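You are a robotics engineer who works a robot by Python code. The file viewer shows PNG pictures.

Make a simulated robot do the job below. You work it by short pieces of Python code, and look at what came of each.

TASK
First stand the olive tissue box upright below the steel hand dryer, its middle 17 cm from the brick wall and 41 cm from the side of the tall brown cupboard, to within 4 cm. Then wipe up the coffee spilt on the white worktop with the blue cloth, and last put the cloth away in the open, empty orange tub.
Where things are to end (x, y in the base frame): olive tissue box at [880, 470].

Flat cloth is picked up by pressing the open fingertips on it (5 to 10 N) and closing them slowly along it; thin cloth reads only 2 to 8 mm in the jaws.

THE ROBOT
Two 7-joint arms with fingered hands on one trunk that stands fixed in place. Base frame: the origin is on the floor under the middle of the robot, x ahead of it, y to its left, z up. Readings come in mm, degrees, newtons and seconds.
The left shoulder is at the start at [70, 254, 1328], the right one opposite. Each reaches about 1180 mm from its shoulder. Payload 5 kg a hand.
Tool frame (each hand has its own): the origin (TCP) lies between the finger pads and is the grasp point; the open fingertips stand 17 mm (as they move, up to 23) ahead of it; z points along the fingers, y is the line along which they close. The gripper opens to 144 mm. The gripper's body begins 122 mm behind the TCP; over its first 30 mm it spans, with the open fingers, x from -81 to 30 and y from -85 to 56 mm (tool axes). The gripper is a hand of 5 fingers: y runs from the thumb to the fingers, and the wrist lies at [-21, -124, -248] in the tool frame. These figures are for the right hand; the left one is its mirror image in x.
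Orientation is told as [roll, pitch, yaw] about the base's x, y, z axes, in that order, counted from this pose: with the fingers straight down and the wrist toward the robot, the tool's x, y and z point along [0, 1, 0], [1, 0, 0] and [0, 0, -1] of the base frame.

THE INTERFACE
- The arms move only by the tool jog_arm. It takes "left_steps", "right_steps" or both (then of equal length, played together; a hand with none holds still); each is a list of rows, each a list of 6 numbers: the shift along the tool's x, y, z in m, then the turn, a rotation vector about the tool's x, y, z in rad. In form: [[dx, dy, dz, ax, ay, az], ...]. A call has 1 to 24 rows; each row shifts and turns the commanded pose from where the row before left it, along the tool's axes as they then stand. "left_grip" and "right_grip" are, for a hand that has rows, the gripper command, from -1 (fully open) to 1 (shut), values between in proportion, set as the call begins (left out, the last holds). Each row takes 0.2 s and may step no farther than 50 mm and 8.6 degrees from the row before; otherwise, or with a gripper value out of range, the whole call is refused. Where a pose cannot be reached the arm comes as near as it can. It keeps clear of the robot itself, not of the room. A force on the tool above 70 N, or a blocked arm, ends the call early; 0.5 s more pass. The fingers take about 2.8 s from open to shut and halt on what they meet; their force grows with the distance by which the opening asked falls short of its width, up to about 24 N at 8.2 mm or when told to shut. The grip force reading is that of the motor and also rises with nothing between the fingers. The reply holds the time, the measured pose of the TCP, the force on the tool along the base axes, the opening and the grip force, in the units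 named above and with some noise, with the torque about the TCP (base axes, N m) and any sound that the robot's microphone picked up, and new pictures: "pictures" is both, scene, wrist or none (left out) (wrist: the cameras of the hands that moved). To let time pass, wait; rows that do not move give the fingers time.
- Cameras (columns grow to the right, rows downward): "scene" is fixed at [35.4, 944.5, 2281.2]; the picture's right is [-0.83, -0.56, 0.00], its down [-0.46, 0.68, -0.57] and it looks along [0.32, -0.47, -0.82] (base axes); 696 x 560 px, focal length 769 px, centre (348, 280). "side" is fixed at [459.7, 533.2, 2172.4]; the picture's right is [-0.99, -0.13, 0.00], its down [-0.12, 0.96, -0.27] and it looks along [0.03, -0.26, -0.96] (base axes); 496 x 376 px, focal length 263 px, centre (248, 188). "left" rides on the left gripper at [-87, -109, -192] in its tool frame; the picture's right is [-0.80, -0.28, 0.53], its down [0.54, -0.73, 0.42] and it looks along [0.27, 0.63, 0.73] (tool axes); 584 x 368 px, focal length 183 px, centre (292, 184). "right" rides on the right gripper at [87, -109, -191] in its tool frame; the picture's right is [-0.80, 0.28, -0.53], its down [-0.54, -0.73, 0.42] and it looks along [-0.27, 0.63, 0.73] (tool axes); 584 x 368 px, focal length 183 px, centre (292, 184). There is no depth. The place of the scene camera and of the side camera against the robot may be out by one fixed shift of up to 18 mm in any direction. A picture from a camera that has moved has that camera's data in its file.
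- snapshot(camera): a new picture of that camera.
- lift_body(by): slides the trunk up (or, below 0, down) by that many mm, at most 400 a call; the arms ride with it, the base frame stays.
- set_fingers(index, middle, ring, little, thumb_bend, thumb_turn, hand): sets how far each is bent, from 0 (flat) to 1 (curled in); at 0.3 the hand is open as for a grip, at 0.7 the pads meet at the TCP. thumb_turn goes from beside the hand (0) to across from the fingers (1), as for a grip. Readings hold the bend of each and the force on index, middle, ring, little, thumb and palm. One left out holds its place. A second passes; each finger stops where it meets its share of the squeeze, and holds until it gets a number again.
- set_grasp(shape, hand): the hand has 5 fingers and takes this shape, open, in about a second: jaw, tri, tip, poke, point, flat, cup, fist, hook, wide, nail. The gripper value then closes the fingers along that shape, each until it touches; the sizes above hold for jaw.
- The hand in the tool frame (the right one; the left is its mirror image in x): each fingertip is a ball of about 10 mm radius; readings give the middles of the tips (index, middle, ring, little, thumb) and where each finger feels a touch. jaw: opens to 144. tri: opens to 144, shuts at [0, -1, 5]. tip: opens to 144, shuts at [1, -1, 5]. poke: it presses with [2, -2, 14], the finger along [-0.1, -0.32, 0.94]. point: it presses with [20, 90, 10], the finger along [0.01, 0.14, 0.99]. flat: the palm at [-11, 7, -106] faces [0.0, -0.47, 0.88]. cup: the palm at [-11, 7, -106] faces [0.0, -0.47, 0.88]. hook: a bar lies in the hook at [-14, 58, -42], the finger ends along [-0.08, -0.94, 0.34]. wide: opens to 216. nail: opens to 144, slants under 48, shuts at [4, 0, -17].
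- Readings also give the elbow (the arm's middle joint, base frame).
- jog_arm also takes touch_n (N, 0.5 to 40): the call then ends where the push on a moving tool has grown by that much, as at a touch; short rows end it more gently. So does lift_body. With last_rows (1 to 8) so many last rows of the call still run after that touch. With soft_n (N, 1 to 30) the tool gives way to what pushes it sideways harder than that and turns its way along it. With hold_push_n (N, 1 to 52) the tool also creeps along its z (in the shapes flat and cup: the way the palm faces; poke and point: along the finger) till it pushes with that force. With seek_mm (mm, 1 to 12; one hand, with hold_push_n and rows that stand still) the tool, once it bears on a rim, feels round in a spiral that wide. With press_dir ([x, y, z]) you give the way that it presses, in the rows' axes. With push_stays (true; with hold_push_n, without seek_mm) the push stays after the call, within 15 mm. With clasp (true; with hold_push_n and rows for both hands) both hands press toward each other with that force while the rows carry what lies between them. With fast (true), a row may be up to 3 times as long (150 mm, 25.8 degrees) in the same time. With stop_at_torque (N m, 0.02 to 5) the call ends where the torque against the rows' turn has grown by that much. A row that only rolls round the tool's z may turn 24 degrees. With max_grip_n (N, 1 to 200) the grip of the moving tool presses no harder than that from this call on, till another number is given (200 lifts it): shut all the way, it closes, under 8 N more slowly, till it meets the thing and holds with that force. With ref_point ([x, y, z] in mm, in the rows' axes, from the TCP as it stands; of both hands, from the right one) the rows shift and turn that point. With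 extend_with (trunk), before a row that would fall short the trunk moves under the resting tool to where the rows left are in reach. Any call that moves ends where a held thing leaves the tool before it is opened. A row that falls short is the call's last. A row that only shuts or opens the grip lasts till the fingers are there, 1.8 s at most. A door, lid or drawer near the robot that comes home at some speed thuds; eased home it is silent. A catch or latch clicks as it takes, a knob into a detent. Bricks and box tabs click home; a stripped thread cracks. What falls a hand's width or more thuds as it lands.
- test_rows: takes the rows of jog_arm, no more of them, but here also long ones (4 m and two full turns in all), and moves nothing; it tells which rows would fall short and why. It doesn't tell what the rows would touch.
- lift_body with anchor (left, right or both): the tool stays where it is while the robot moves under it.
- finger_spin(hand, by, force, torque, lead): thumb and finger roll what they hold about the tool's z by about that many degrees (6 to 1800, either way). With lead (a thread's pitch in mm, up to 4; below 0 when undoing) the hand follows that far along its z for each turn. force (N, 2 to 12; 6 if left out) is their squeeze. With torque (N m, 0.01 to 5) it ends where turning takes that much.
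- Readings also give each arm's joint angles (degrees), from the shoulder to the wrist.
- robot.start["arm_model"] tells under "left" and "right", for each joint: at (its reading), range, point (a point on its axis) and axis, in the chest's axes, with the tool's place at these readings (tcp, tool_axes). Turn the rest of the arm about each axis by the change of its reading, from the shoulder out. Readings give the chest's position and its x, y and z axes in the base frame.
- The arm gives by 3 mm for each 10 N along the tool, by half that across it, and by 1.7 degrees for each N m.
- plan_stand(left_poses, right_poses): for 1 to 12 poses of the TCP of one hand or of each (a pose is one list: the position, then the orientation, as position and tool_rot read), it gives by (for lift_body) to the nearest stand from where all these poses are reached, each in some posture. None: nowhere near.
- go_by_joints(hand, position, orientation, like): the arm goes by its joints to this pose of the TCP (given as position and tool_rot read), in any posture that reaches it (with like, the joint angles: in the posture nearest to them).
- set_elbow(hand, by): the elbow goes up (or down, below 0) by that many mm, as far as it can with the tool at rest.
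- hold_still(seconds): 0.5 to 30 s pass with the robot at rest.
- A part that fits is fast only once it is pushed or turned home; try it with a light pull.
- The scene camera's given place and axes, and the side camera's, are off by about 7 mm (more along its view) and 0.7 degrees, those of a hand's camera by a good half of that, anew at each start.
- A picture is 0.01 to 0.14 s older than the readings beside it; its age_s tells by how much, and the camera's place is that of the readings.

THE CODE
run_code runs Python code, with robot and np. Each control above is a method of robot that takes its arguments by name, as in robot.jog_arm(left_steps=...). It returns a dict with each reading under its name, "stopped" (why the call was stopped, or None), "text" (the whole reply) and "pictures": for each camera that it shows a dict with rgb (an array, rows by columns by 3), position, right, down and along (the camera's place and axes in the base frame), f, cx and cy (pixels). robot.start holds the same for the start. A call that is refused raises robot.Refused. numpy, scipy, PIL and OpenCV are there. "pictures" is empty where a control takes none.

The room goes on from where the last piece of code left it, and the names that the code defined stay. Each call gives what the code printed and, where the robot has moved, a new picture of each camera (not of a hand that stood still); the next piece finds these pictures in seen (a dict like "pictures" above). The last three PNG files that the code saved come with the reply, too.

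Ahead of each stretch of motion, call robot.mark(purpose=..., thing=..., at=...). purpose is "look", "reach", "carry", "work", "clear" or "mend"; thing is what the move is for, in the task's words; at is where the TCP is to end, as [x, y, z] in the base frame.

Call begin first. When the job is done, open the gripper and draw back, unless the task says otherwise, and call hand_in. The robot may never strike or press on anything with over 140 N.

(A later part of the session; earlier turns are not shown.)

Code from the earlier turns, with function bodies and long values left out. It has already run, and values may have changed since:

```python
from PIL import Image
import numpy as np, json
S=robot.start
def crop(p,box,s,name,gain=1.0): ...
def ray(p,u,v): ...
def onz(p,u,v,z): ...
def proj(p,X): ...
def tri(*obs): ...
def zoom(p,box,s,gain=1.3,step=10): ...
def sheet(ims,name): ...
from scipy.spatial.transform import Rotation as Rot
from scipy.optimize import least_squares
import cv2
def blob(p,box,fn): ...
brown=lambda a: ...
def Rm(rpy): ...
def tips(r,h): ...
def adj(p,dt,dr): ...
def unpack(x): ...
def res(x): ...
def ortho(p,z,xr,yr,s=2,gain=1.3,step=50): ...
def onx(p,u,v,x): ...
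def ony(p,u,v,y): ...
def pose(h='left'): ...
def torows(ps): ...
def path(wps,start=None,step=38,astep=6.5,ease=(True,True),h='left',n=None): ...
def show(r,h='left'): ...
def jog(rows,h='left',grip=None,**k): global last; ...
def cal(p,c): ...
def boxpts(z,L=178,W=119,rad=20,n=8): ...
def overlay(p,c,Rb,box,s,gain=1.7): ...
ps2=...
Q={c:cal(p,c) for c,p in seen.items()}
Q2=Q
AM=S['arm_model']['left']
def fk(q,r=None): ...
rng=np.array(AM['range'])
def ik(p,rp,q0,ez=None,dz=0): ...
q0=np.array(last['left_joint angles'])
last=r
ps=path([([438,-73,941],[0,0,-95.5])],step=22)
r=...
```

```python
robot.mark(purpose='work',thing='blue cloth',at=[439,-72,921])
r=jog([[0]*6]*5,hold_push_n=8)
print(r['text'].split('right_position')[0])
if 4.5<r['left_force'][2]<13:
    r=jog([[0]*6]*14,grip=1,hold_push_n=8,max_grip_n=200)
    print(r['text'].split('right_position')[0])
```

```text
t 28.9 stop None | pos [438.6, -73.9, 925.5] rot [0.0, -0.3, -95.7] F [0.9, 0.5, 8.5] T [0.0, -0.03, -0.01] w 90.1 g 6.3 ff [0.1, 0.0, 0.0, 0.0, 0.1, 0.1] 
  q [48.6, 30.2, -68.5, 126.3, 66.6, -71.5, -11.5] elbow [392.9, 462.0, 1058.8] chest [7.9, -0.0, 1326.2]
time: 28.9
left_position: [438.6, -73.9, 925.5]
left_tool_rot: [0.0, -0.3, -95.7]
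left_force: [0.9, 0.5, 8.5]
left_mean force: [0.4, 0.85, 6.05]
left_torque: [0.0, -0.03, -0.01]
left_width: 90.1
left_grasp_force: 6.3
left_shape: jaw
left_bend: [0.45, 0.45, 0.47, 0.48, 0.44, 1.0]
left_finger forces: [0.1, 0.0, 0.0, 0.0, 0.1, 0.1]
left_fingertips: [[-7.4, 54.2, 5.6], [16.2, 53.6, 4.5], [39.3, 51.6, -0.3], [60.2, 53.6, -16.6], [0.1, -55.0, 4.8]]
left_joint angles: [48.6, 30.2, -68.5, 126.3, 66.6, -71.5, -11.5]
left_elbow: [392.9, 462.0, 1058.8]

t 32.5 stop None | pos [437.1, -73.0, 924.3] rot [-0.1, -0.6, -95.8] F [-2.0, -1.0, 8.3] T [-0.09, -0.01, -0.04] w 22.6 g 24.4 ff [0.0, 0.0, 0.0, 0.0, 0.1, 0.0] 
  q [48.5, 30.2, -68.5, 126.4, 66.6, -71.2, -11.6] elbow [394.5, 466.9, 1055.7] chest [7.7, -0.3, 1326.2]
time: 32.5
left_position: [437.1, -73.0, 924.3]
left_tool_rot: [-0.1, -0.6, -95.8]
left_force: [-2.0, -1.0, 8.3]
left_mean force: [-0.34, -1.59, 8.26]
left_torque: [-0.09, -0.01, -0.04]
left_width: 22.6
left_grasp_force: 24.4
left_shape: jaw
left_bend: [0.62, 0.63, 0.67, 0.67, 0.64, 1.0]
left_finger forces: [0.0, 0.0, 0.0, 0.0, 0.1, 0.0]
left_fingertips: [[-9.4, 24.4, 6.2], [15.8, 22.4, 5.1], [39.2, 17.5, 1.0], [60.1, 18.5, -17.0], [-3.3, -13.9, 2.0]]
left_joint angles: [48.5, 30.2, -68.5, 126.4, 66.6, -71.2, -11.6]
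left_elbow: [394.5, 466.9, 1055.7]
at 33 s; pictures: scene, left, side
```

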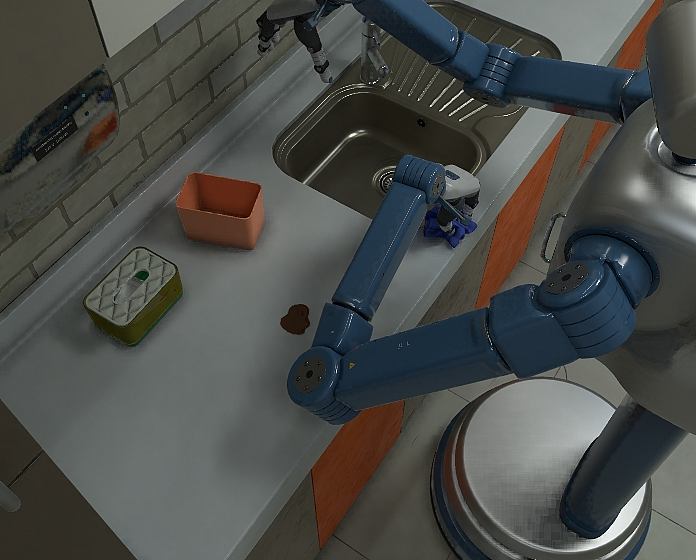

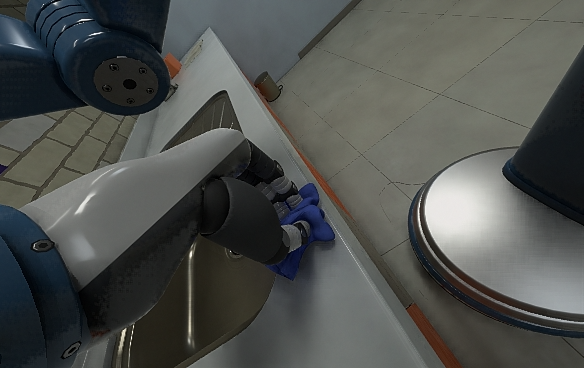

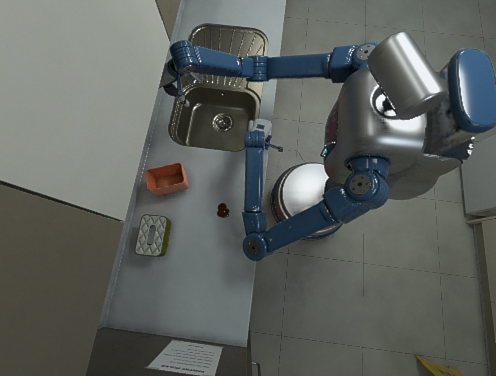

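```python
sheet([zoom(seen['left'],(240,160,360,295),7,1.6),zoom(seen['scene'],(405,170,495,260),9,1.5)],'a.png')
q0=np.array(last['left_joint angles'])
for yaw in(-95,-75,-60,-45):
    for p in([588,250,922],[588,380,922],[850,205,1090]): print(yaw,p,ik(p,[0,0,yaw],q0))
sheet([ortho(Q2['scene'],903,(500,680),(220,400),4,step=20),ortho(Q2['scene'],1025.5,(740,980),(100,320),3,step=20)],'b.png')
```

```text
-95 [588, 250, 922] (array([ 43.,  57., -50., 108.,  98., -74., -57.]), array([ 274.,  631., 1143.]), np.float64(0.0))
-95 [588, 380, 922] (array([ 39.,  67., -46., 101., 107., -77., -72.]), array([ 221.,  671., 1183.]), np.float64(0.0))
-95 [850, 205, 1090] (array([ 72.,  28., -48.,  60.,  94., -96., -67.]), array([ 483.,  446., 1219.]), np.float64(0.0))
-75 [588, 250, 922] (array([ 43.,  63., -53., 115.,  90., -60., -36.]), array([ 246.,  656., 1169.]), np.float64(0.0))
-75 [588, 380, 922] (array([ 40.,  74., -51., 108., 104., -60., -54.]), array([ 188.,  692., 1220.]), np.float64(0.0))
-75 [850, 205, 1090] (array([ 69.,  33., -49.,  71.,  90., -84., -45.]), array([ 457.,  486., 1204.]), np.float64(0.0))
-60 [588, 250, 922] (array([ 43.,  66., -56., 120.,  79., -54., -15.]), array([ 231.,  668., 1185.]), np.float64(0.0))
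-60 [588, 380, 922] (array([ 42.,  78., -57., 113.,  98., -49., -36.]), array([ 170.,  702., 1247.]), np.float64(0.0))
-60 [850, 205, 1090] (array([ 68.,  37., -50.,  79.,  83., -78., -27.]), array([ 440.,  510., 1200.]), np.float64(0.0))
-45 [588, 250, 922] (array([ 41.,  67., -55., 124.,  64., -53.,   8.]), array([ 221.,  671., 1184.]), np.float64(0.0))
-45 [588, 380, 922] (array([ 45.,  81., -62., 118.,  84., -42., -12.]), array([ 157.,  708., 1264.]), np.float64(0.0))
-45 [850, 205, 1090] (array([ 67.,  39., -52.,  85.,  75., -74.,  -8.]), array([ 429.,  525., 1199.]), np.float64(0.0))
at 33 s; pictures: a.png, b.png
```

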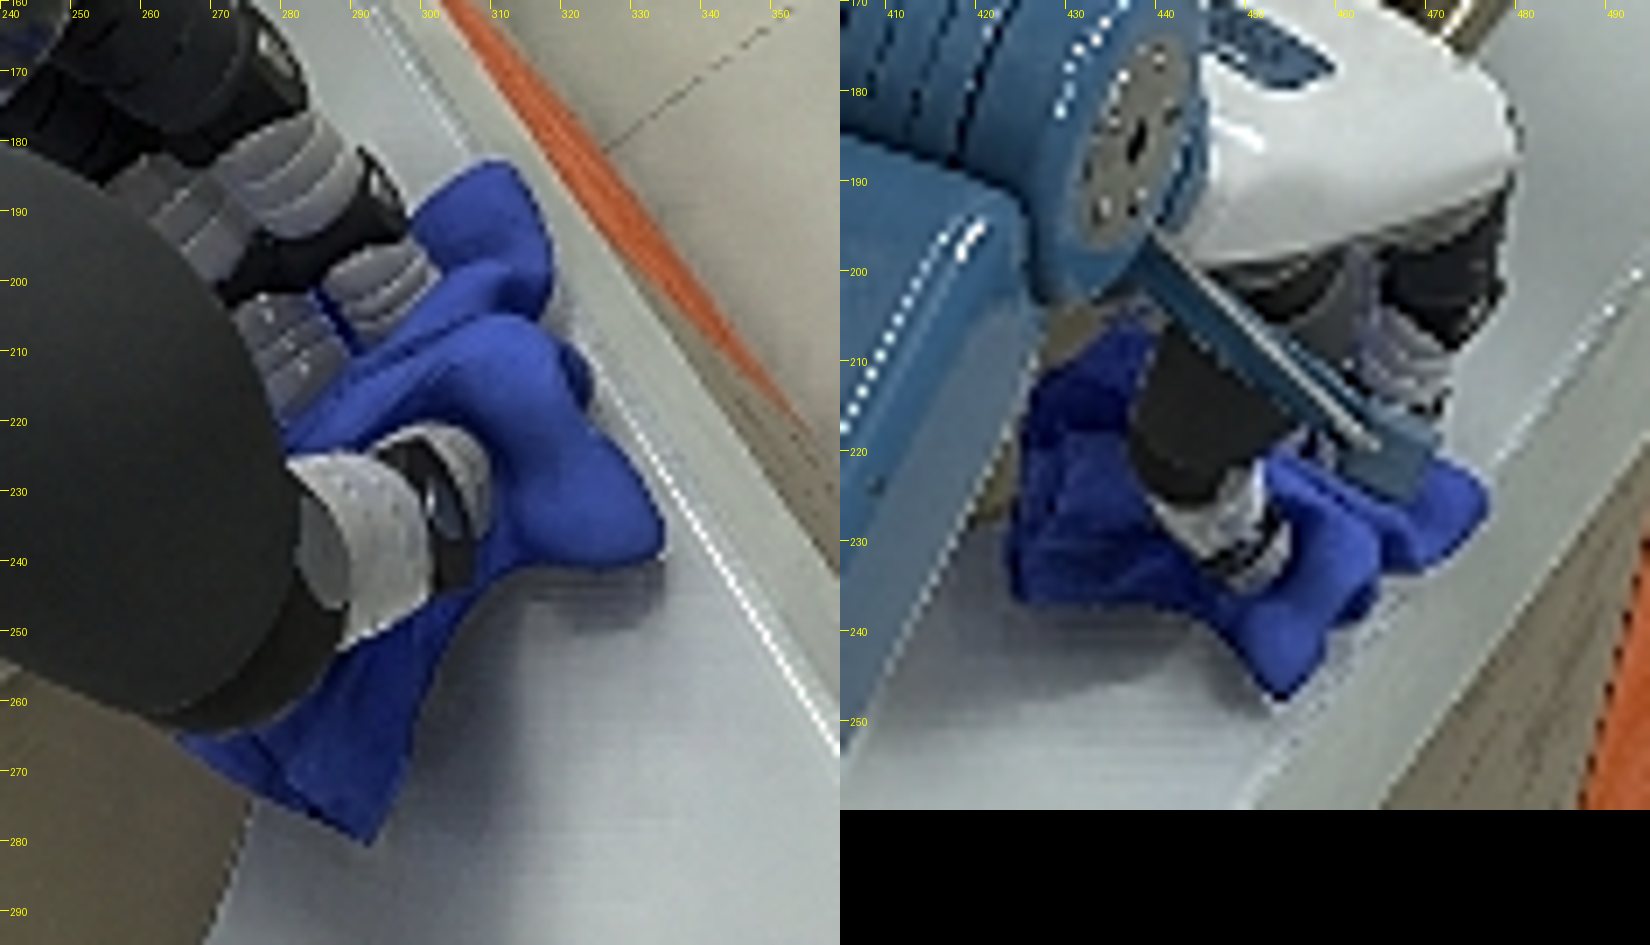

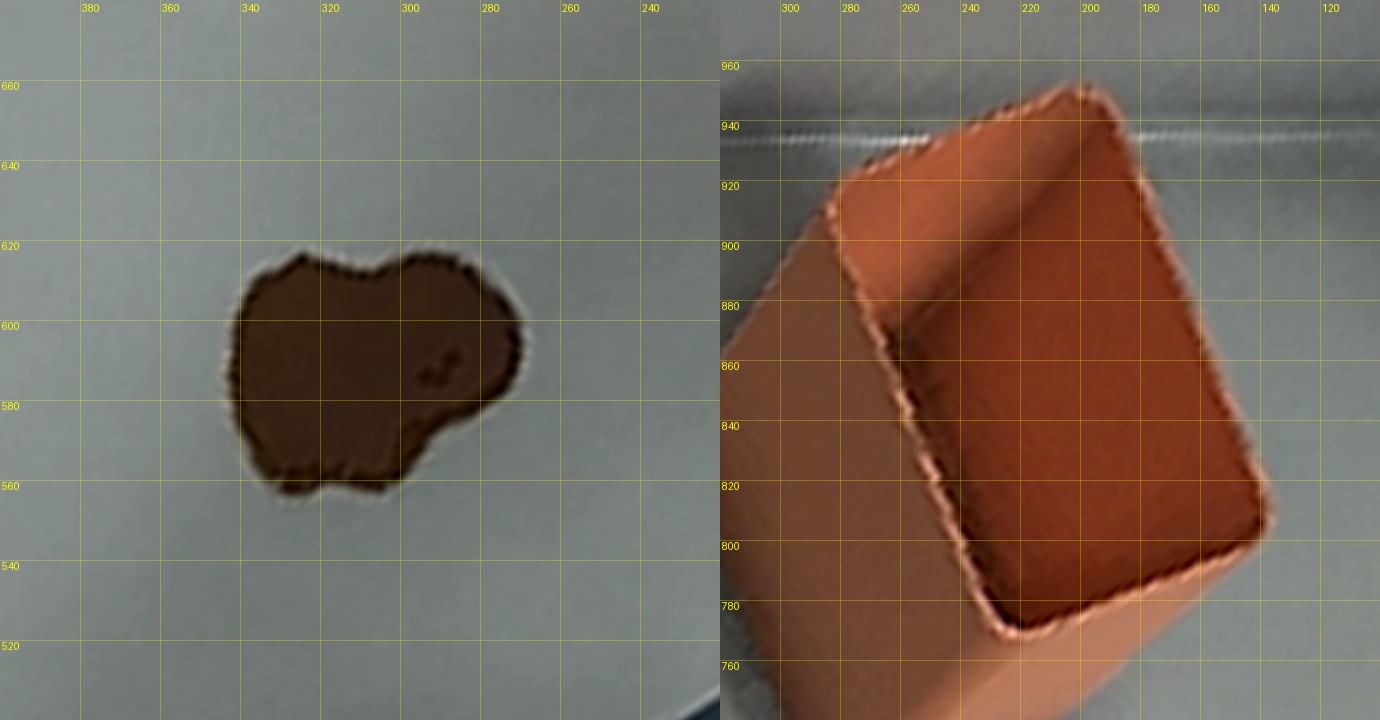

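```python
robot.mark(purpose='carry',thing='blue cloth',at=[575,225,925])
ps=path([([440,-66,958],[0,0,-95]),([490,60,995],[0,0,-88]),([568,208,978],[0,0,-79]),([575,222,955],[0,0,-78])],step=34)
print(len(ps),robot.test_rows(left_steps=torows(ps))['text'])
r=jog(torows(ps))
```

```text
15 every row is in reach
left fingertips at the last pose, as now bent (base frame): [[571.0, 197.0, 947.0], [595.0, 204.0, 947.0], [617.0, 214.0, 953.0], [638.0, 216.0, 970.0], [569.0, 235.0, 952.0]]
t 36.5 stop None | pos [575.4, 223.2, 954.1] rot [0.1, 0.2, -78.0] F [0.4, 0.0, 0.1] T [0.05, -0.01, -0.03] w 17.3 g 24.2 ff [0.1, 0.1, 0.1, 0.0, 0.0, 0.1] 
  q [44.2, 61.3, -50.7, 119.5, 89.0, -65.2, -31.5] elbow [258.9, 650.1, 1163.9] chest [8.1, 2.6, 1326.2]
at 36 s; pictures: scene, left, side
```

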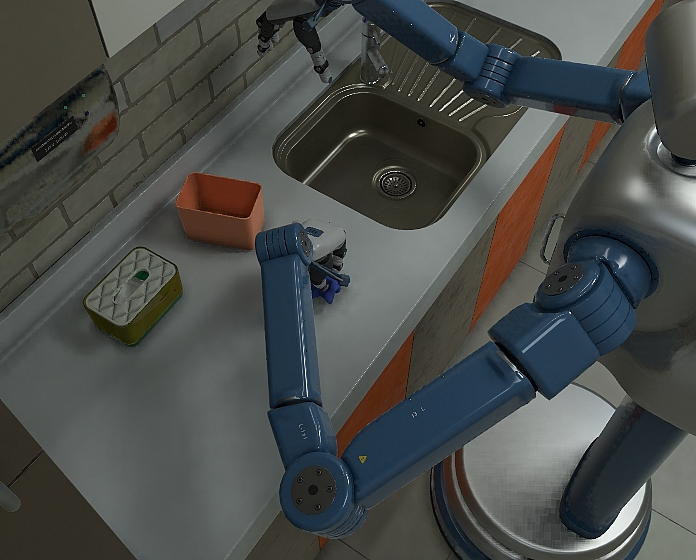

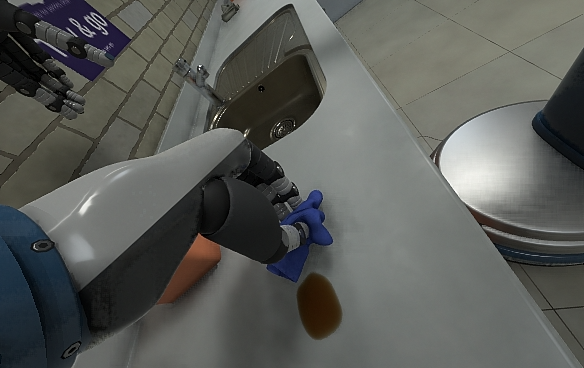

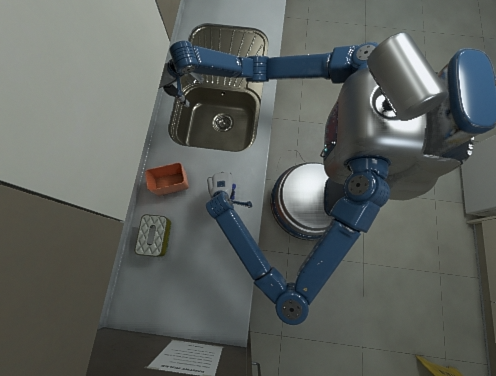

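```python
Q={c:cal(p,c) for c,p in seen.items()}
sheet([ortho(Q['left'],903,(500,680),(160,400),4,step=20),zoom(seen['left'],(240,170,370,350),5,1.5)],'a.png')
```

```text
at 36 s; pictures: a.png
```

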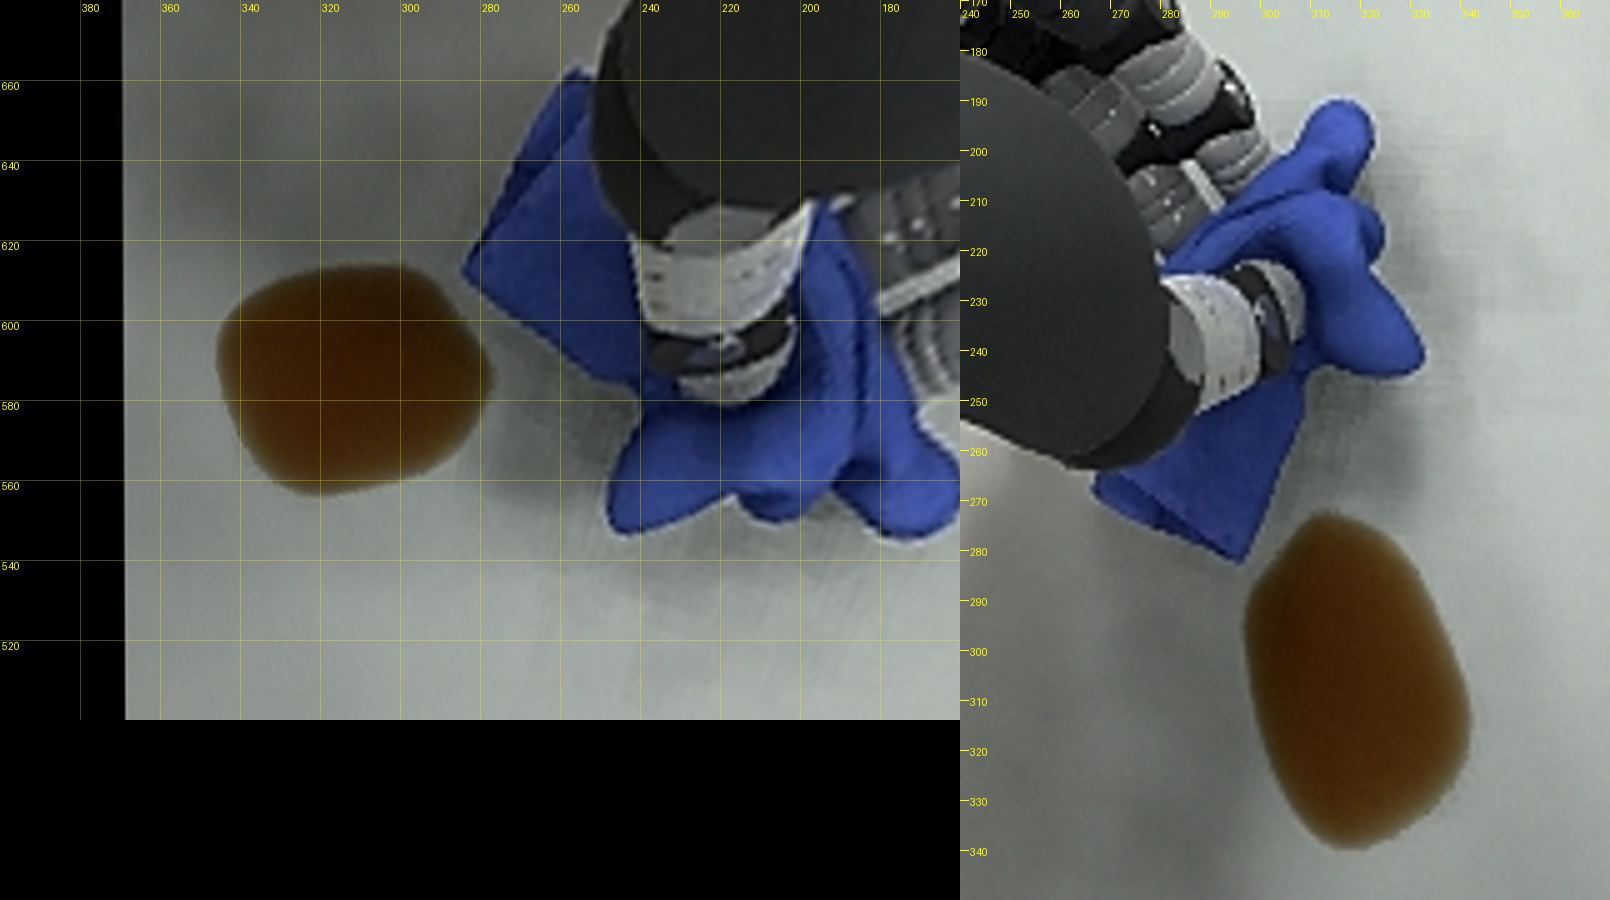

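```python
robot.mark(purpose='work',thing='coffee spilt on the white worktop',at=[577,385,923])
p,rp=pose()
r=jog(torows([(p+np.array([0.3,1.5,-5])*k,rp) for k in range(9)]),touch_n=4)
if r['stopped'] and r['left_position'][2]<945:
    p,rp=pose()
    ps=path([([577,385,p[2]],[0,0,-78])],step=12)
    rows=[[0]*6]*2+torows(ps)
    r=jog(rows,hold_push_n=8)
    print(r['text'].split('right_position')[0])
```

```text
t 38.5 stop stopped in row 7 (left hand): the force on the tool changed by as much as was asked; the commanded pose now lies on the row's line, as far along as the tool got | pos [576.9, 230.7, 929.8] rot [0.0, 0.3, -77.8] F [0.8, 0.0, 1.7] T [0.05, -0.01, -0.05] w 17.3 g 23.9 ff [0.1, 0.1, 0.0, 0.0, 0.0, 0.1] 
  q [41.9, 61.5, -51.2, 118.0, 88.1, -63.2, -33.5] elbow [249.7, 650.9, 1159.1] chest [8.2, 2.7, 1326.1]
t 42.6 stop None | pos [576.5, 382.7, 926.9] rot [0.3, -0.1, -77.7] F [0.3, -3.5, 7.0] T [-0.1, -0.03, -0.05] w 17.3 g 23.8 ff [0.0, 0.1, 0.0, 0.0, 0.0, 0.0] 
  q [35.2, 74.2, -45.2, 109.9, 104.4, -62.1, -55.6] elbow [178.1, 693.3, 1216.6] chest [7.1, 1.2, 1325.8]
time: 42.6
left_position: [576.5, 382.7, 926.9]
left_tool_rot: [0.3, -0.1, -77.7]
left_force: [0.3, -3.5, 7.0]
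left_torque: [-0.1, -0.03, -0.05]
left_width: 17.3
left_grasp_force: 23.8
left_shape: jaw
left_bend: [0.63, 0.64, 0.68, 0.69, 0.66, 1.0]
left_finger forces: [0.0, 0.1, 0.0, 0.0, 0.0, 0.0]
left_fingertips: [[-8.9, 22.1, 5.7], [16.7, 20.6, 7.2], [39.0, 14.6, 1.5], [62.3, 15.7, -17.2], [0.1, -13.6, 2.7]]
left_joint angles: [35.2, 74.2, -45.2, 109.9, 104.4, -62.1, -55.6]
left_elbow: [178.1, 693.3, 1216.6]
at 43 s; pictures: scene, left, side
```

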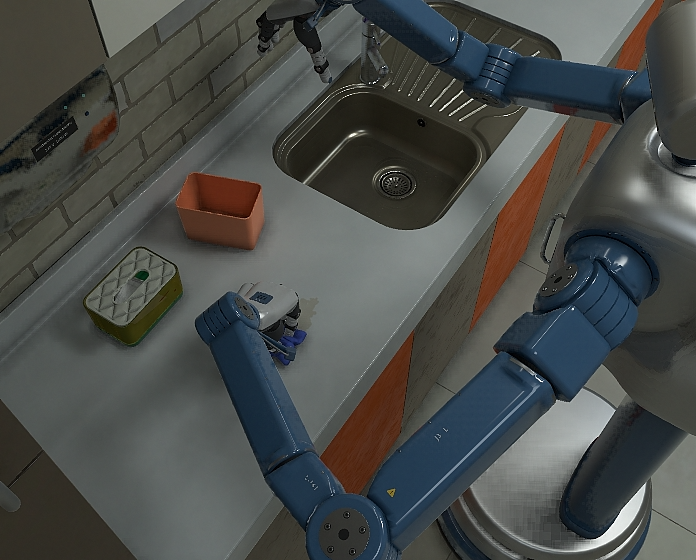

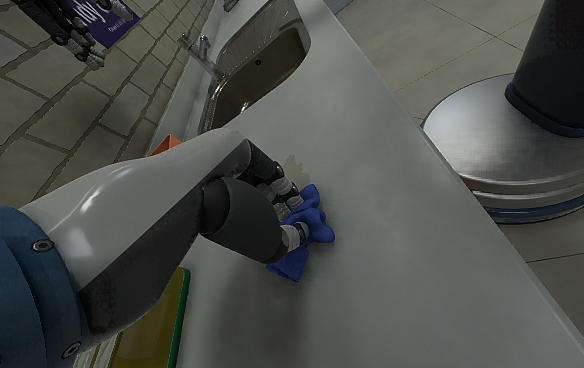

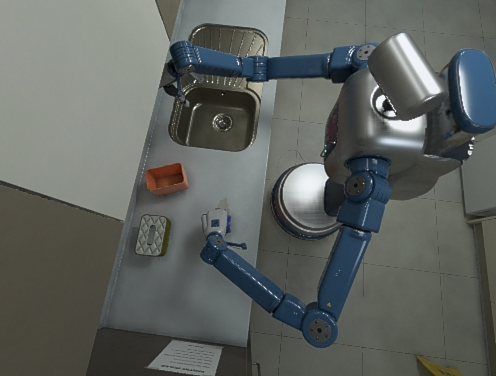

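```python
def enh(im,k=3):
    a=np.array(im).astype(float);m=np.median(a.reshape(-1,3),0);a=a/m*150;g=a.mean(2,keepdims=True)
    return Image.fromarray(np.clip(g+(a-g)*k,0,255).astype(np.uint8))
def look(xr=(490,690),yr=(190,430),s=2.6):
    Q={c:cal(p,c) for c,p in seen.items()}
    sheet([enh(ortho(Q[c],903,xr,yr,s,1.2,step=20),2) for c in('scene','side','left')],'a.png');return Q
Q=look()
```

```text
at 43 s; pictures: a.png
```

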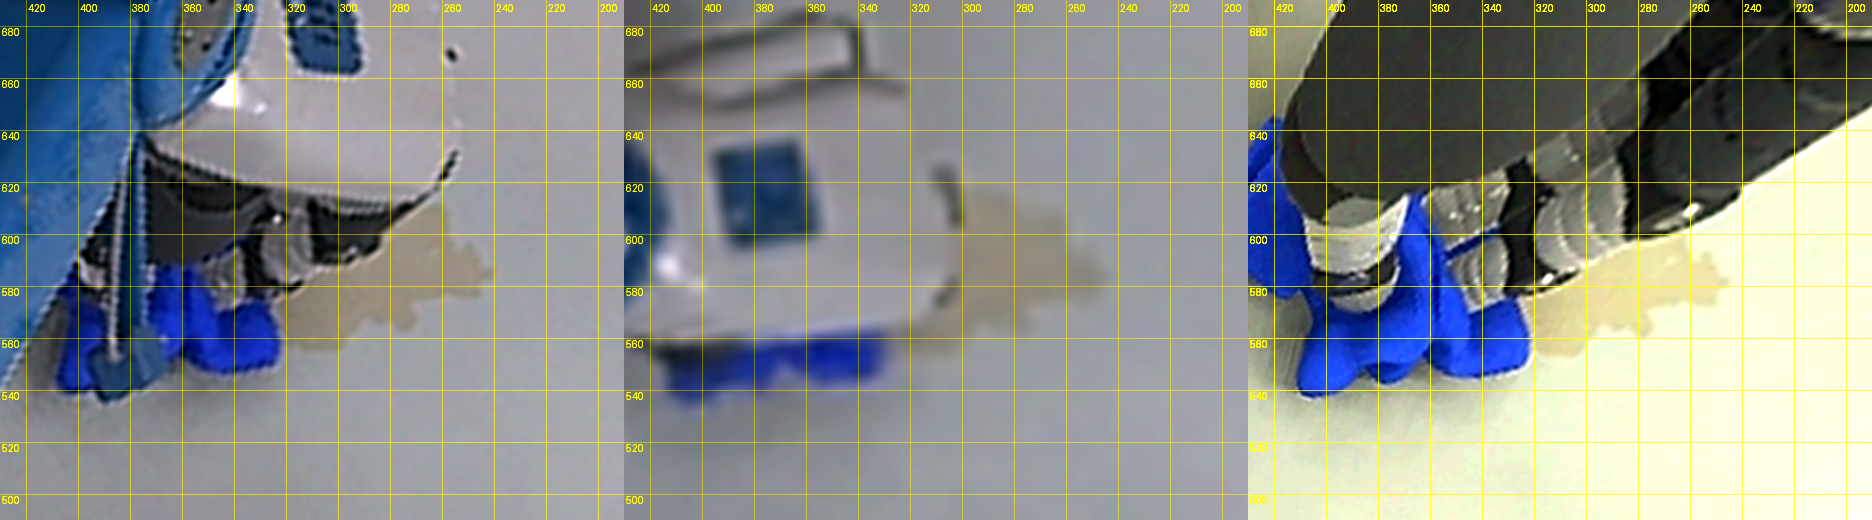

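```python
robot.mark(purpose='work',thing='coffee spilt on the white worktop',at=[577,205,926])
p,rp=pose()
r=jog(torows(path([([577,205,p[2]],[0,0,-78])],step=12)),hold_push_n=10)
```

```text
t 46.7 stop None | pos [577.5, 206.7, 925.6] rot [0.1, 0.1, -78.1] F [0.9, 4.2, 10.0] T [0.08, 0.01, 0.0] w 17.3 g 23.9 ff [0.1, 0.0, 0.1, 0.0, 0.0, 0.0] 
  q [40.9, 58.4, -50.1, 118.3, 85.2, -64.6, -31.4] elbow [260.8, 640.7, 1139.9] chest [7.2, 1.3, 1325.8]
at 47 s; pictures: scene, left, side
```

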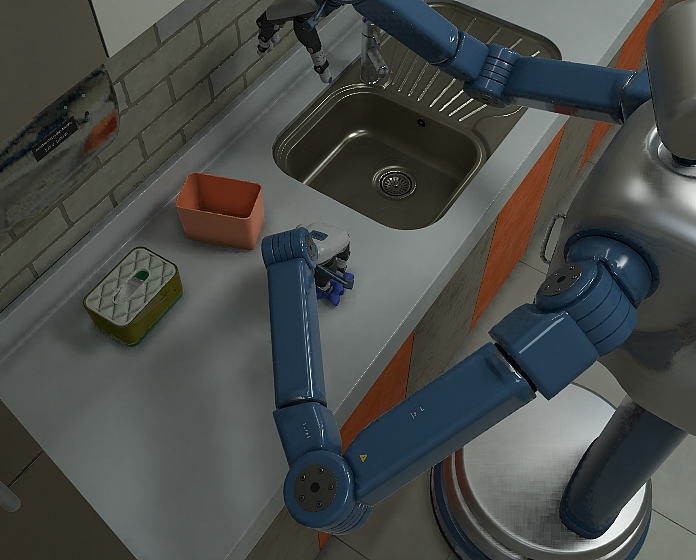

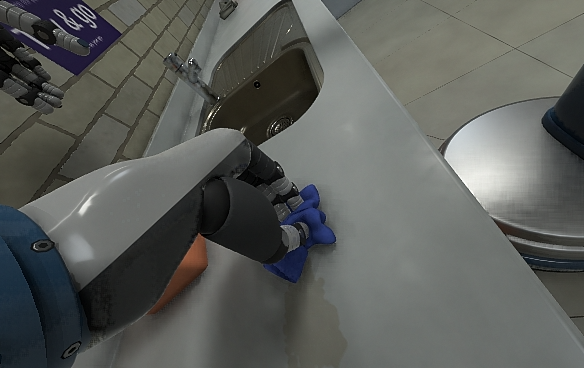

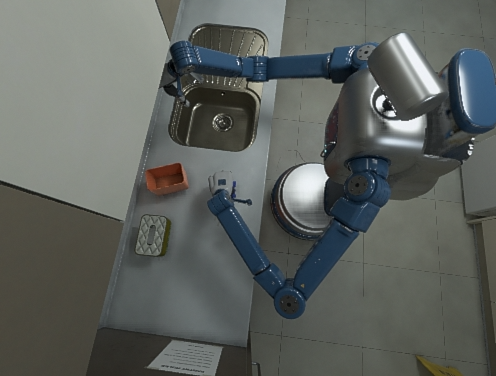

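```python
Q=look((490,690),(160,440),2.3)
```

```text
at 47 s; pictures: a.png
```

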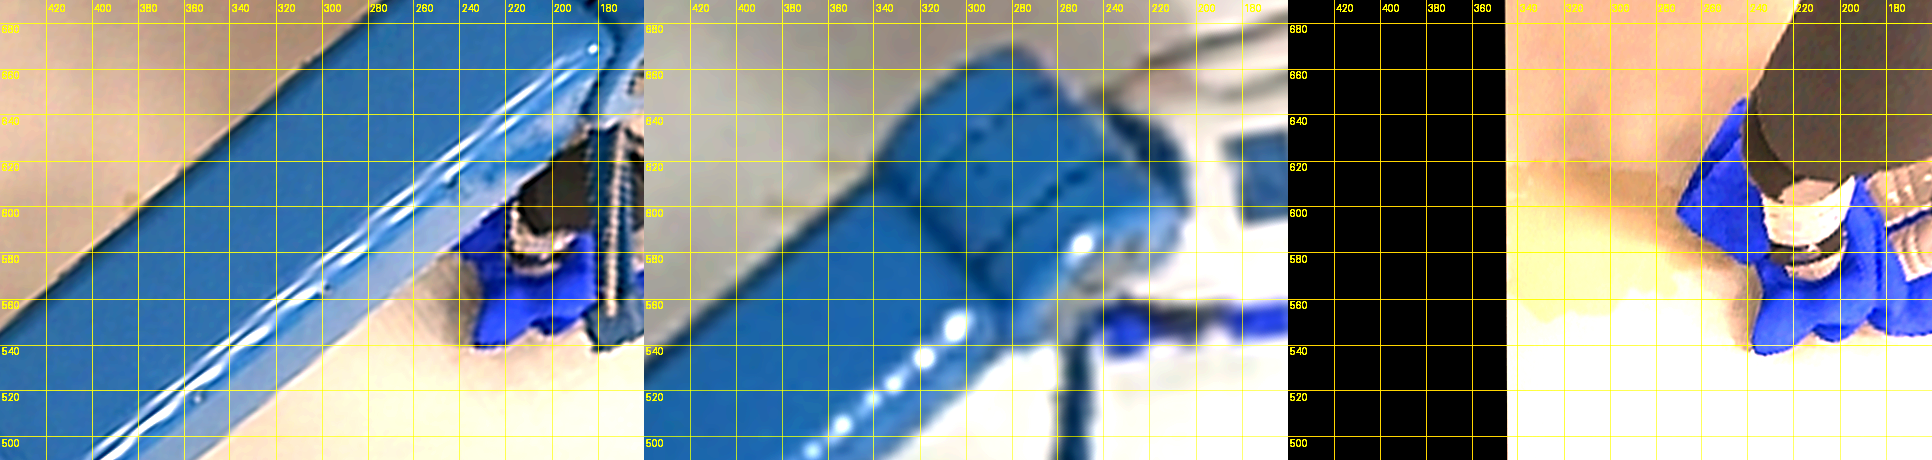

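```python
def samp(p,xr,yr,z=903,s=1):
    xs=np.arange(xr[1],xr[0],-1/s);ys=np.arange(yr[1],yr[0],-1/s)
    XX,YY=np.meshgrid(xs,ys,indexing='ij');Qq=np.stack([XX,YY,np.full_like(XX,z)],-1)-np.array(p['position'])
    d=Qq@np.array(p['along']);u=p['cx']+p['f']*(Qq@np.array(p['right']))/d-.5;v=p['cy']+p['f']*(Qq@np.array(p['down']))/d-.5
    return cv2.remap(p['rgb'],u.astype(np.float32),v.astype(np.float32),cv2.INTER_LINEAR).astype(float)
def stat(p):
    a=samp(p,(566,576),(296,312)).mean((0,1));b=samp(p,(538,548),(296,312)).mean((0,1));return a.round(1),b.round(1),(a/b).round(3),round((a[2]/a[0])/(b[2]/b[0]),3)
print(stat(Q['left']))
hist=[Q]
zoom(seen['left'],(250,230,380,368),7,1.5).save('a.png')
```

```text
(array([95.5, 96. , 87.8]), array([107.6, 111.9, 108.9]), array([0.887, 0.858, 0.806]), np.float64(0.908))
at 47 s; pictures: a.png
```

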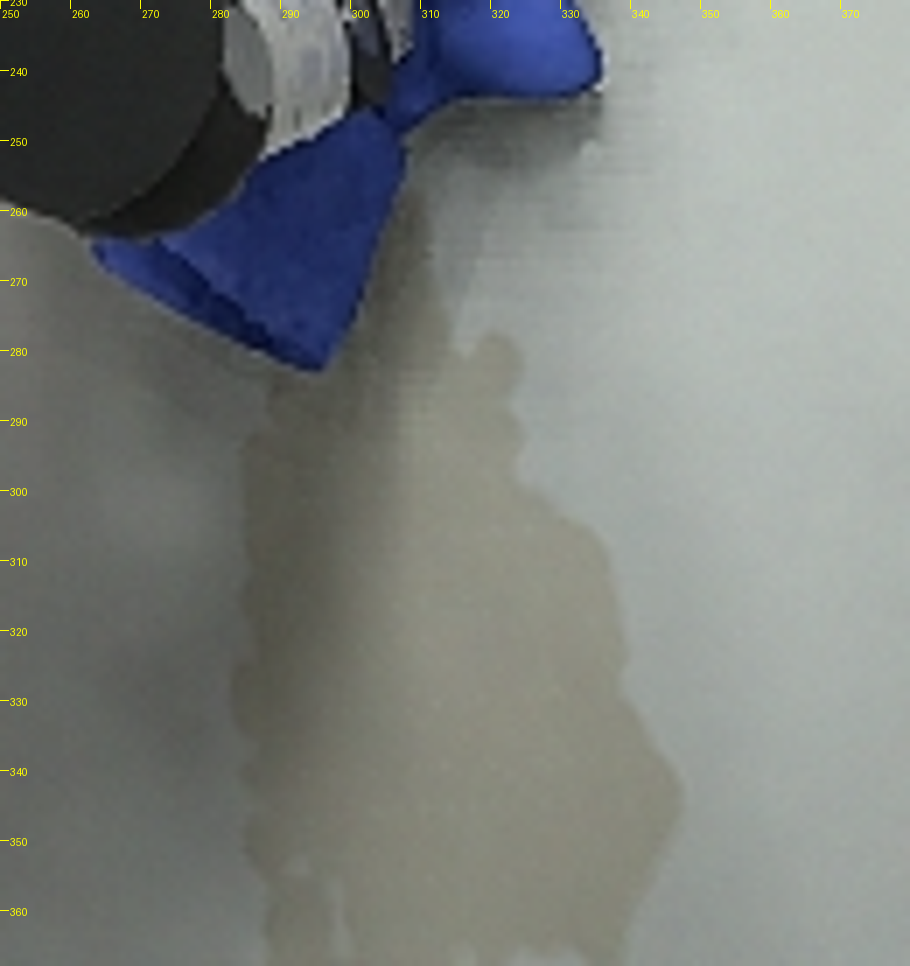

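```python
import os
print(sorted(os.listdir('.')))
```

```text
['.link', '.mark', '.new', '.shown', 'a.png', 'b.png', 'c.png', 'now.json', 'pics', 'printed.txt']
at 47 s; pictures: none, as the robot has not moved
```

```python
print(sorted(os.listdir('pics')))
```

```text
['000_left.json', '000_left.png', '000_right.json', '000_right.png', '000_scene.json', '000_scene.png', '000_side.json', '000_side.png', '001_left.json', '001_left.png', '001_right.json', '001_right.png', '001_scene.json', '001_scene.png', '001_side.json', '001_side.png', '004_left.json', '004_left.png', '004_right.json', '004_right.png', '004_scene.json', '004_scene.png', '004_side.json', '004_side.png', '005_left.json', '005_left.png', '005_scene.json', '005_scene.png', '006_left.json', '006_left.png', '006_right.json', '006_right.png', '006_scene.json', '006_scene.png', '006_side.json', '006_side.png', '008_left.json', '008_left.png', '008_right.json', '008_right.png', '008_scene.json', '008_scene.png', '008_side.json', '008_side.png', '011_left.json', '011_left.png', '011_right.json', '011_right.png', '011_scene.json', '011_scene.png', '011_side.json', '011_side.png', '012_left.json', '012_left.png', '014_left.json', '014_left.png', '014_right.json', '014_right.png', '014_scene.json', '014_scene.png', '014_side.json', '014_side.png', '016_left.json', '016_left.png', '016_right.json', '016_right.png', '016_scene.json', '016_scene.png', '016_side.json', '016_side.png', '020_left.json', '020_left.png', '020_right.json', '020_right.png', '020_scene.json', '020_scene.png', '020_side.json', '020_side.png', '022_left.json', '022_left.png', '022_right.json', '022_right.png', '022_scene.json', '022_scene.png', '022_side.json', '022_side.png', '026_left.json', '026_left.png', '026_right.json', '026_right.png',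 '026_scene.json', '026_scene.png', '026_side.json', '026_side.png', '030_left.json', '030_left.png', '030_right.json', '030_right.png', '030_scene.json', '030_scene.png', '030_side.json', '030_side.png', '033_left.json', '033_left.png', '033_right.json', '033_right.png', '033_scene.json', '033_scene.png', '033_side.json', '033_side.png', '036_left.json', '036_left.png', '036_right.json', '036_right.png', '036_scene.json', '036_scene.png', '036_side.json', '036_side.png', '039_left.json', '039_left.png', '039_right.json', '039_right.png', '039_scene.json', '039_scene.png', '039_side.json', '039_side.png', '041_left.json', '041_left.png', '041_right.json', '041_right.png', '041_scene.json', '041_scene.png', '041_side.json', '041_side.png']
at 47 s; pictures: none, as the robot has not moved
```

```python
def loadp(n,c):
    j=json.load(open(f'pics/{n}_{c}.json'));j['rgb']=np.array(Image.open(f'pics/{n}_{c}.png').convert('RGB'));return cal(j,c)
for n in('039','041'): print(n,stat(loadp(n,'left')))
print(stat(loadp('039','scene')))
def br(p,xr=(520,660),yr=(200,420),s=3):
    a=cv2.GaussianBlur(samp(p,xr,yr,s=s),(0,0),2);q=(a[...,2]+1)/(a[...,0]+1);ref=np.median(q[-20:][a[-20:,:,0]>30])
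    return Image.fromarray(np.clip((q/ref-.8)/.25*255,0,255).astype(np.uint8)).convert('RGB')
sheet([br(loadp('039','left')),br(loadp('041','left'))],'a.png')
```

```text
039 (array([95. , 95.2, 85.3]), array([108.9, 113.4, 109.4]), array([0.873, 0.84 , 0.779]), np.float64(0.893))
041 (array([95.5, 96. , 87.8]), array([107.6, 111.9, 108.9]), array([0.887, 0.858, 0.806]), np.float64(0.908))
(array([ 97.6, 100. ,  90.7]), array([111.4, 118.4, 116.3]), array([0.877, 0.844, 0.78 ]), np.float64(0.889))
at 47 s; pictures: a.png
```

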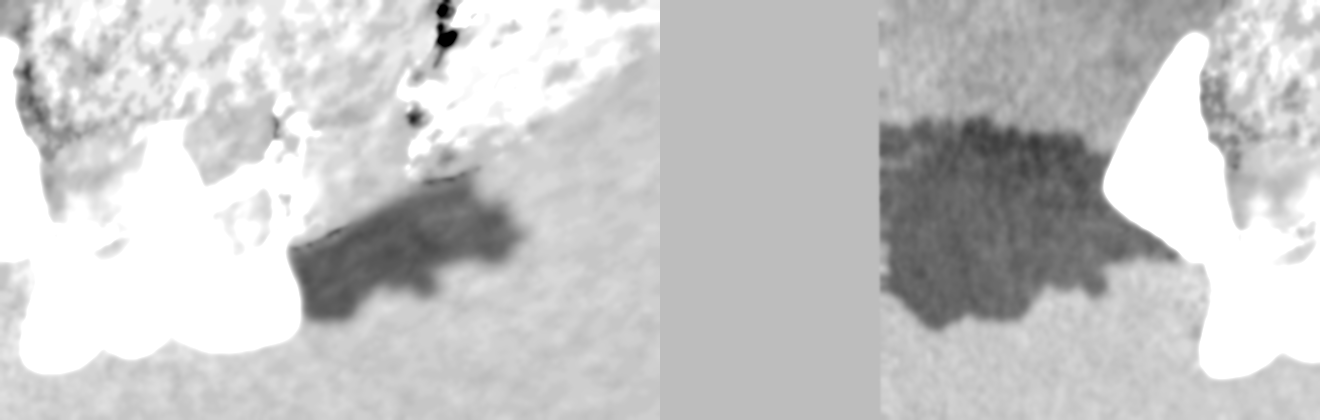

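```python
robot.mark(purpose='work',thing='coffee spilt on the white worktop',at=[577,410,925])
p,rp=pose()
r=jog(torows(path([([579,410,p[2]],[0,0,-78])],step=13)),hold_push_n=12,pictures='both')
A={c:cal(p,c) for c,p in r['pictures'].items()}
print(stat(A['left']),stat(A['scene']))
sheet([br(A['left'],yr=(200,440),s=2.5),br(A['scene'],yr=(200,440),s=2.5)],'a.png')
```

```text
t 50.8 stop None | pos [580.9, 406.8, 925.7] rot [0.2, -0.3, -78.4] F [0.6, -4.1, 12.1] T [-0.13, 0.01, -0.05] w 17.3 g 24.3 ff [0.2, 0.0, 0.0, 0.1, 0.0, 0.1] 
  q [32.5, 74.5, -41.9, 107.2, 106.5, -64.0, -59.8] elbow [171.6, 697.6, 1212.9] chest [6.6, 0.9, 1325.8]
(array([108.4, 109.2, 101.4]), array([114.3, 118.9, 115. ]), array([0.948, 0.918, 0.881]), np.float64(0.93)) (array([107.6, 111.3, 104.3]), array([112.2, 118.8, 117. ]), array([0.959, 0.937, 0.891]), np.float64(0.93))
at 51 s; pictures: scene, left, side, a.png
```

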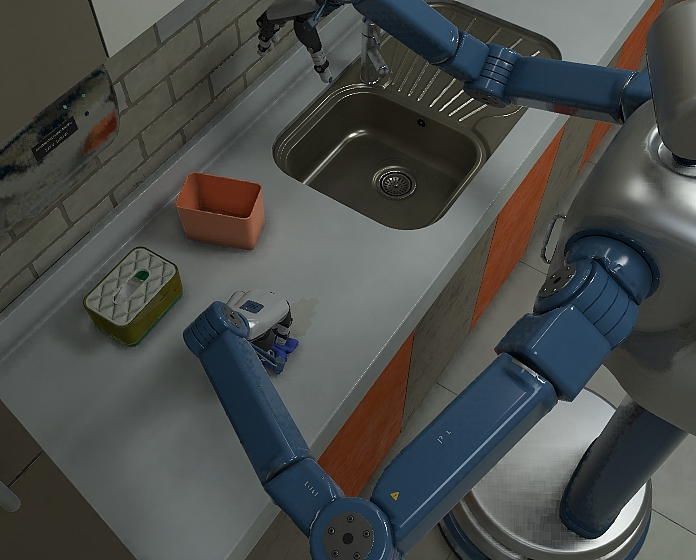

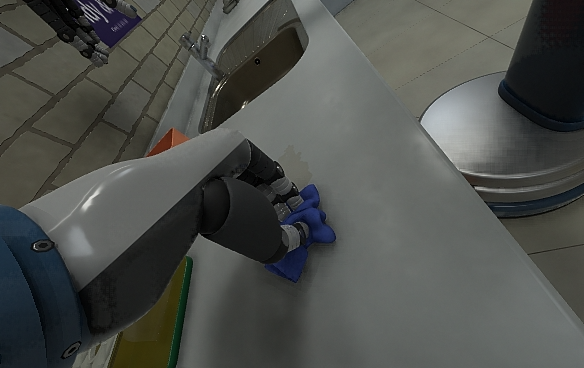

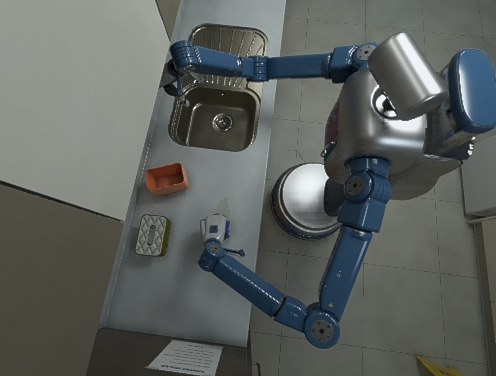

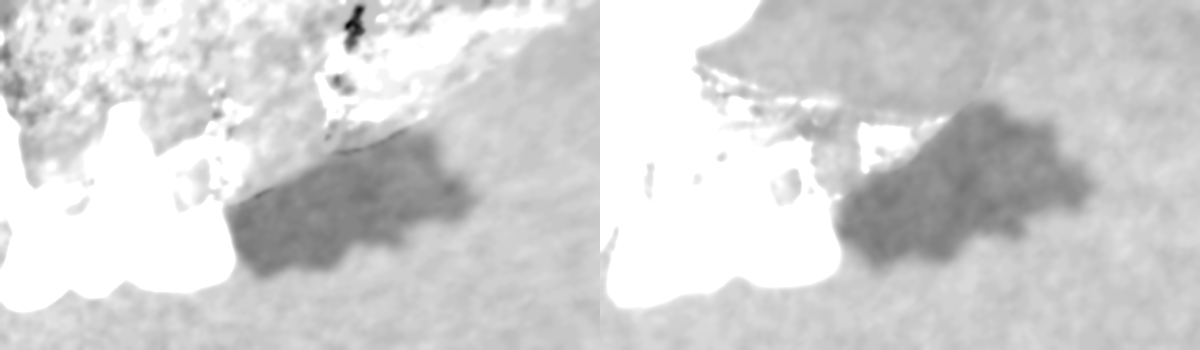

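```python
def stroke(x,y,n=14,step=15):
    robot.mark(purpose='work',thing='coffee spilt on the white worktop',at=[x,y,925])
    p,rp=pose()
    r=jog(torows(path([([x,y,p[2]],[0,0,-78])],step=step)),hold_push_n=n,pictures='both')
    A={c:cal(p,c) for c,p in r['pictures'].items()};print(stat(A['left']));return A
A1=stroke(576,215)
A2=stroke(578,405)
sheet([br(A1['left'],yr=(200,440),s=2.5),br(A2['left'],yr=(200,440),s=2.5),br(A2['scene'],yr=(200,440),s=2.5)],'a.png')
```

```text
t 54.1 stop None | pos [576.5, 218.1, 925.0] rot [-0.4, 0.3, -77.9] F [0.6, 5.1, 14.6] T [0.05, -0.02, 0.0] w 17.3 g 23.9 ff [0.0, 0.0, 0.0, 0.0, 0.0, 0.0] 
  q [38.9, 58.7, -47.5, 117.8, 86.0, -65.9, -32.7] elbow [254.9, 641.5, 1133.7] chest [6.9, 1.3, 1325.9]
(array([93.2, 94.6, 89.1]), array([103.7, 108.3, 105.2]), array([0.898, 0.874, 0.847]), np.float64(0.943))
t 57.5 stop None | pos [577.3, 401.1, 925.5] rot [0.0, -0.3, -78.0] F [0.1, -5.5, 13.2] T [-0.14, -0.05, 0.01] w 17.4 g 23.5 ff [0.0, 0.0, 0.0, 0.1, 0.1, 0.1] 
  q [30.3, 74.1, -39.4, 107.9, 105.7, -64.3, -58.8] elbow [165.2, 697.0, 1211.2] chest [5.3, 1.7, 1325.5]
(array([111.4, 114.1, 108.1]), array([114.6, 119.8, 115.6]), array([0.972, 0.952, 0.935]), np.float64(0.962))
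at 58 s; pictures: scene, left, side, a.png
```

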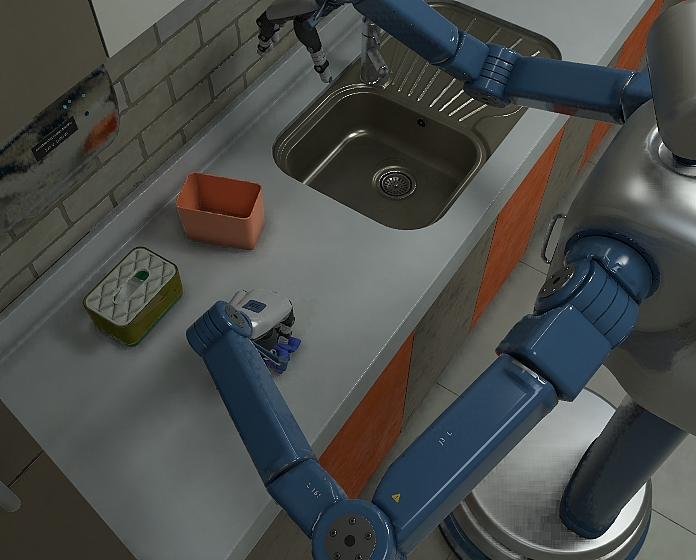

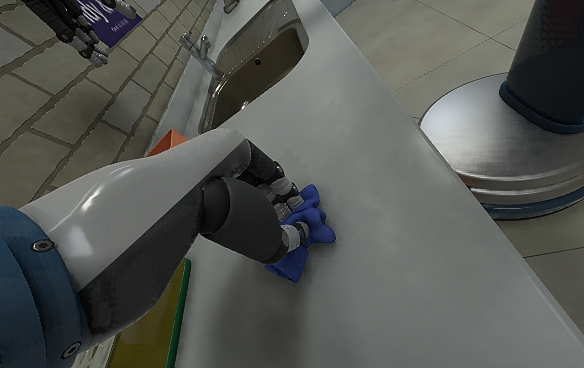

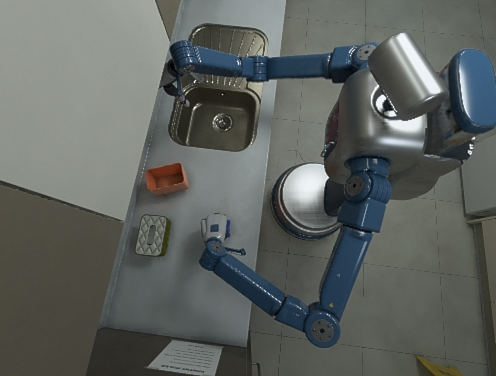

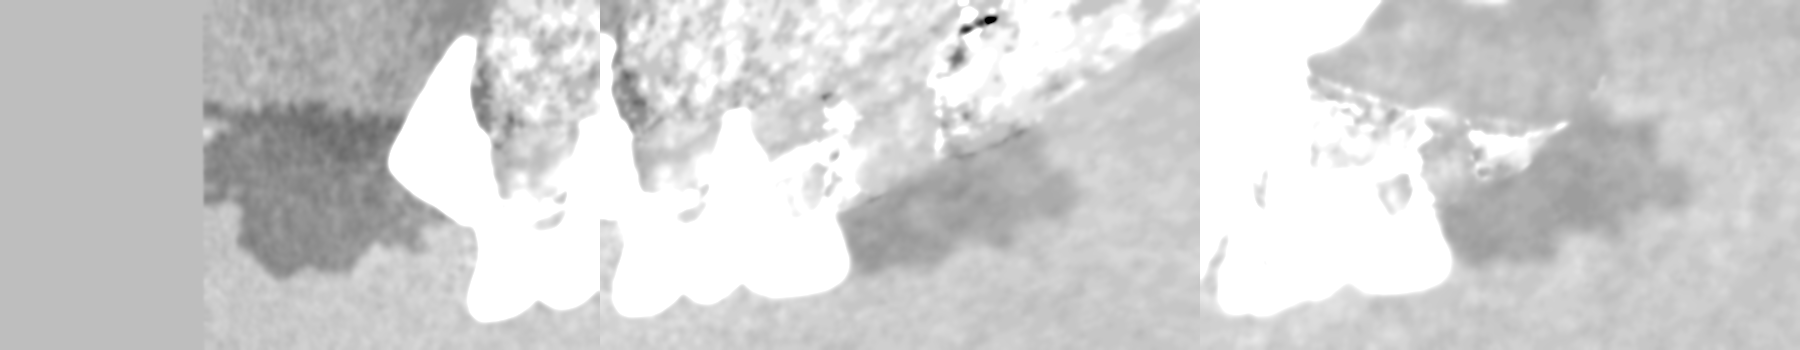

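```python
r=robot.hold_still(seconds=4);last=r;show(r)
A3={c:cal(robot.snapshot(camera=c)['pictures'][c],c) for c in('left','scene')}
print(stat(A2['left']),stat(A2['scene']));print(stat(A3['left']),stat(A3['scene']))
sheet([br(A2['scene'],yr=(200,440),s=2.5),br(A3['left'],yr=(200,440),s=2.5),br(A3['scene'],yr=(200,440),s=2.5)],'a.png')
```

```text
t 61.5 stop None | pos [577.3, 401.1, 925.5] rot [0.0, -0.2, -78.1] F [-0.3, -5.2, 14.1] T [-0.11, -0.04, -0.04] w 17.4 g 23.8 ff [0.0, 0.0, 0.0, 0.0, 0.0, 0.0] 
  q [30.4, 74.1, -39.5, 107.9, 105.6, -64.4, -58.7] elbow [165.2, 697.0, 1211.2] chest [5.4, 1.7, 1325.5]
(array([111.4, 114.1, 108.1]), array([114.6, 119.8, 115.6]), array([0.972, 0.952, 0.935]), np.float64(0.962)) (array([109.9, 115.1, 110.3]), array([112.3, 118.7, 117. ]), array([0.979, 0.97 , 0.942]), np.float64(0.962))
(array([120.5, 124.4, 118.3]), array([122.9, 128. , 123.6]), array([0.98 , 0.972, 0.957]), np.float64(0.976)) (array([111.2, 116.7, 113.3]), array([112.4, 119.1, 117. ]), array([0.989, 0.979, 0.968]), np.float64(0.979))
at 62 s; pictures: scene, side, a.png
```

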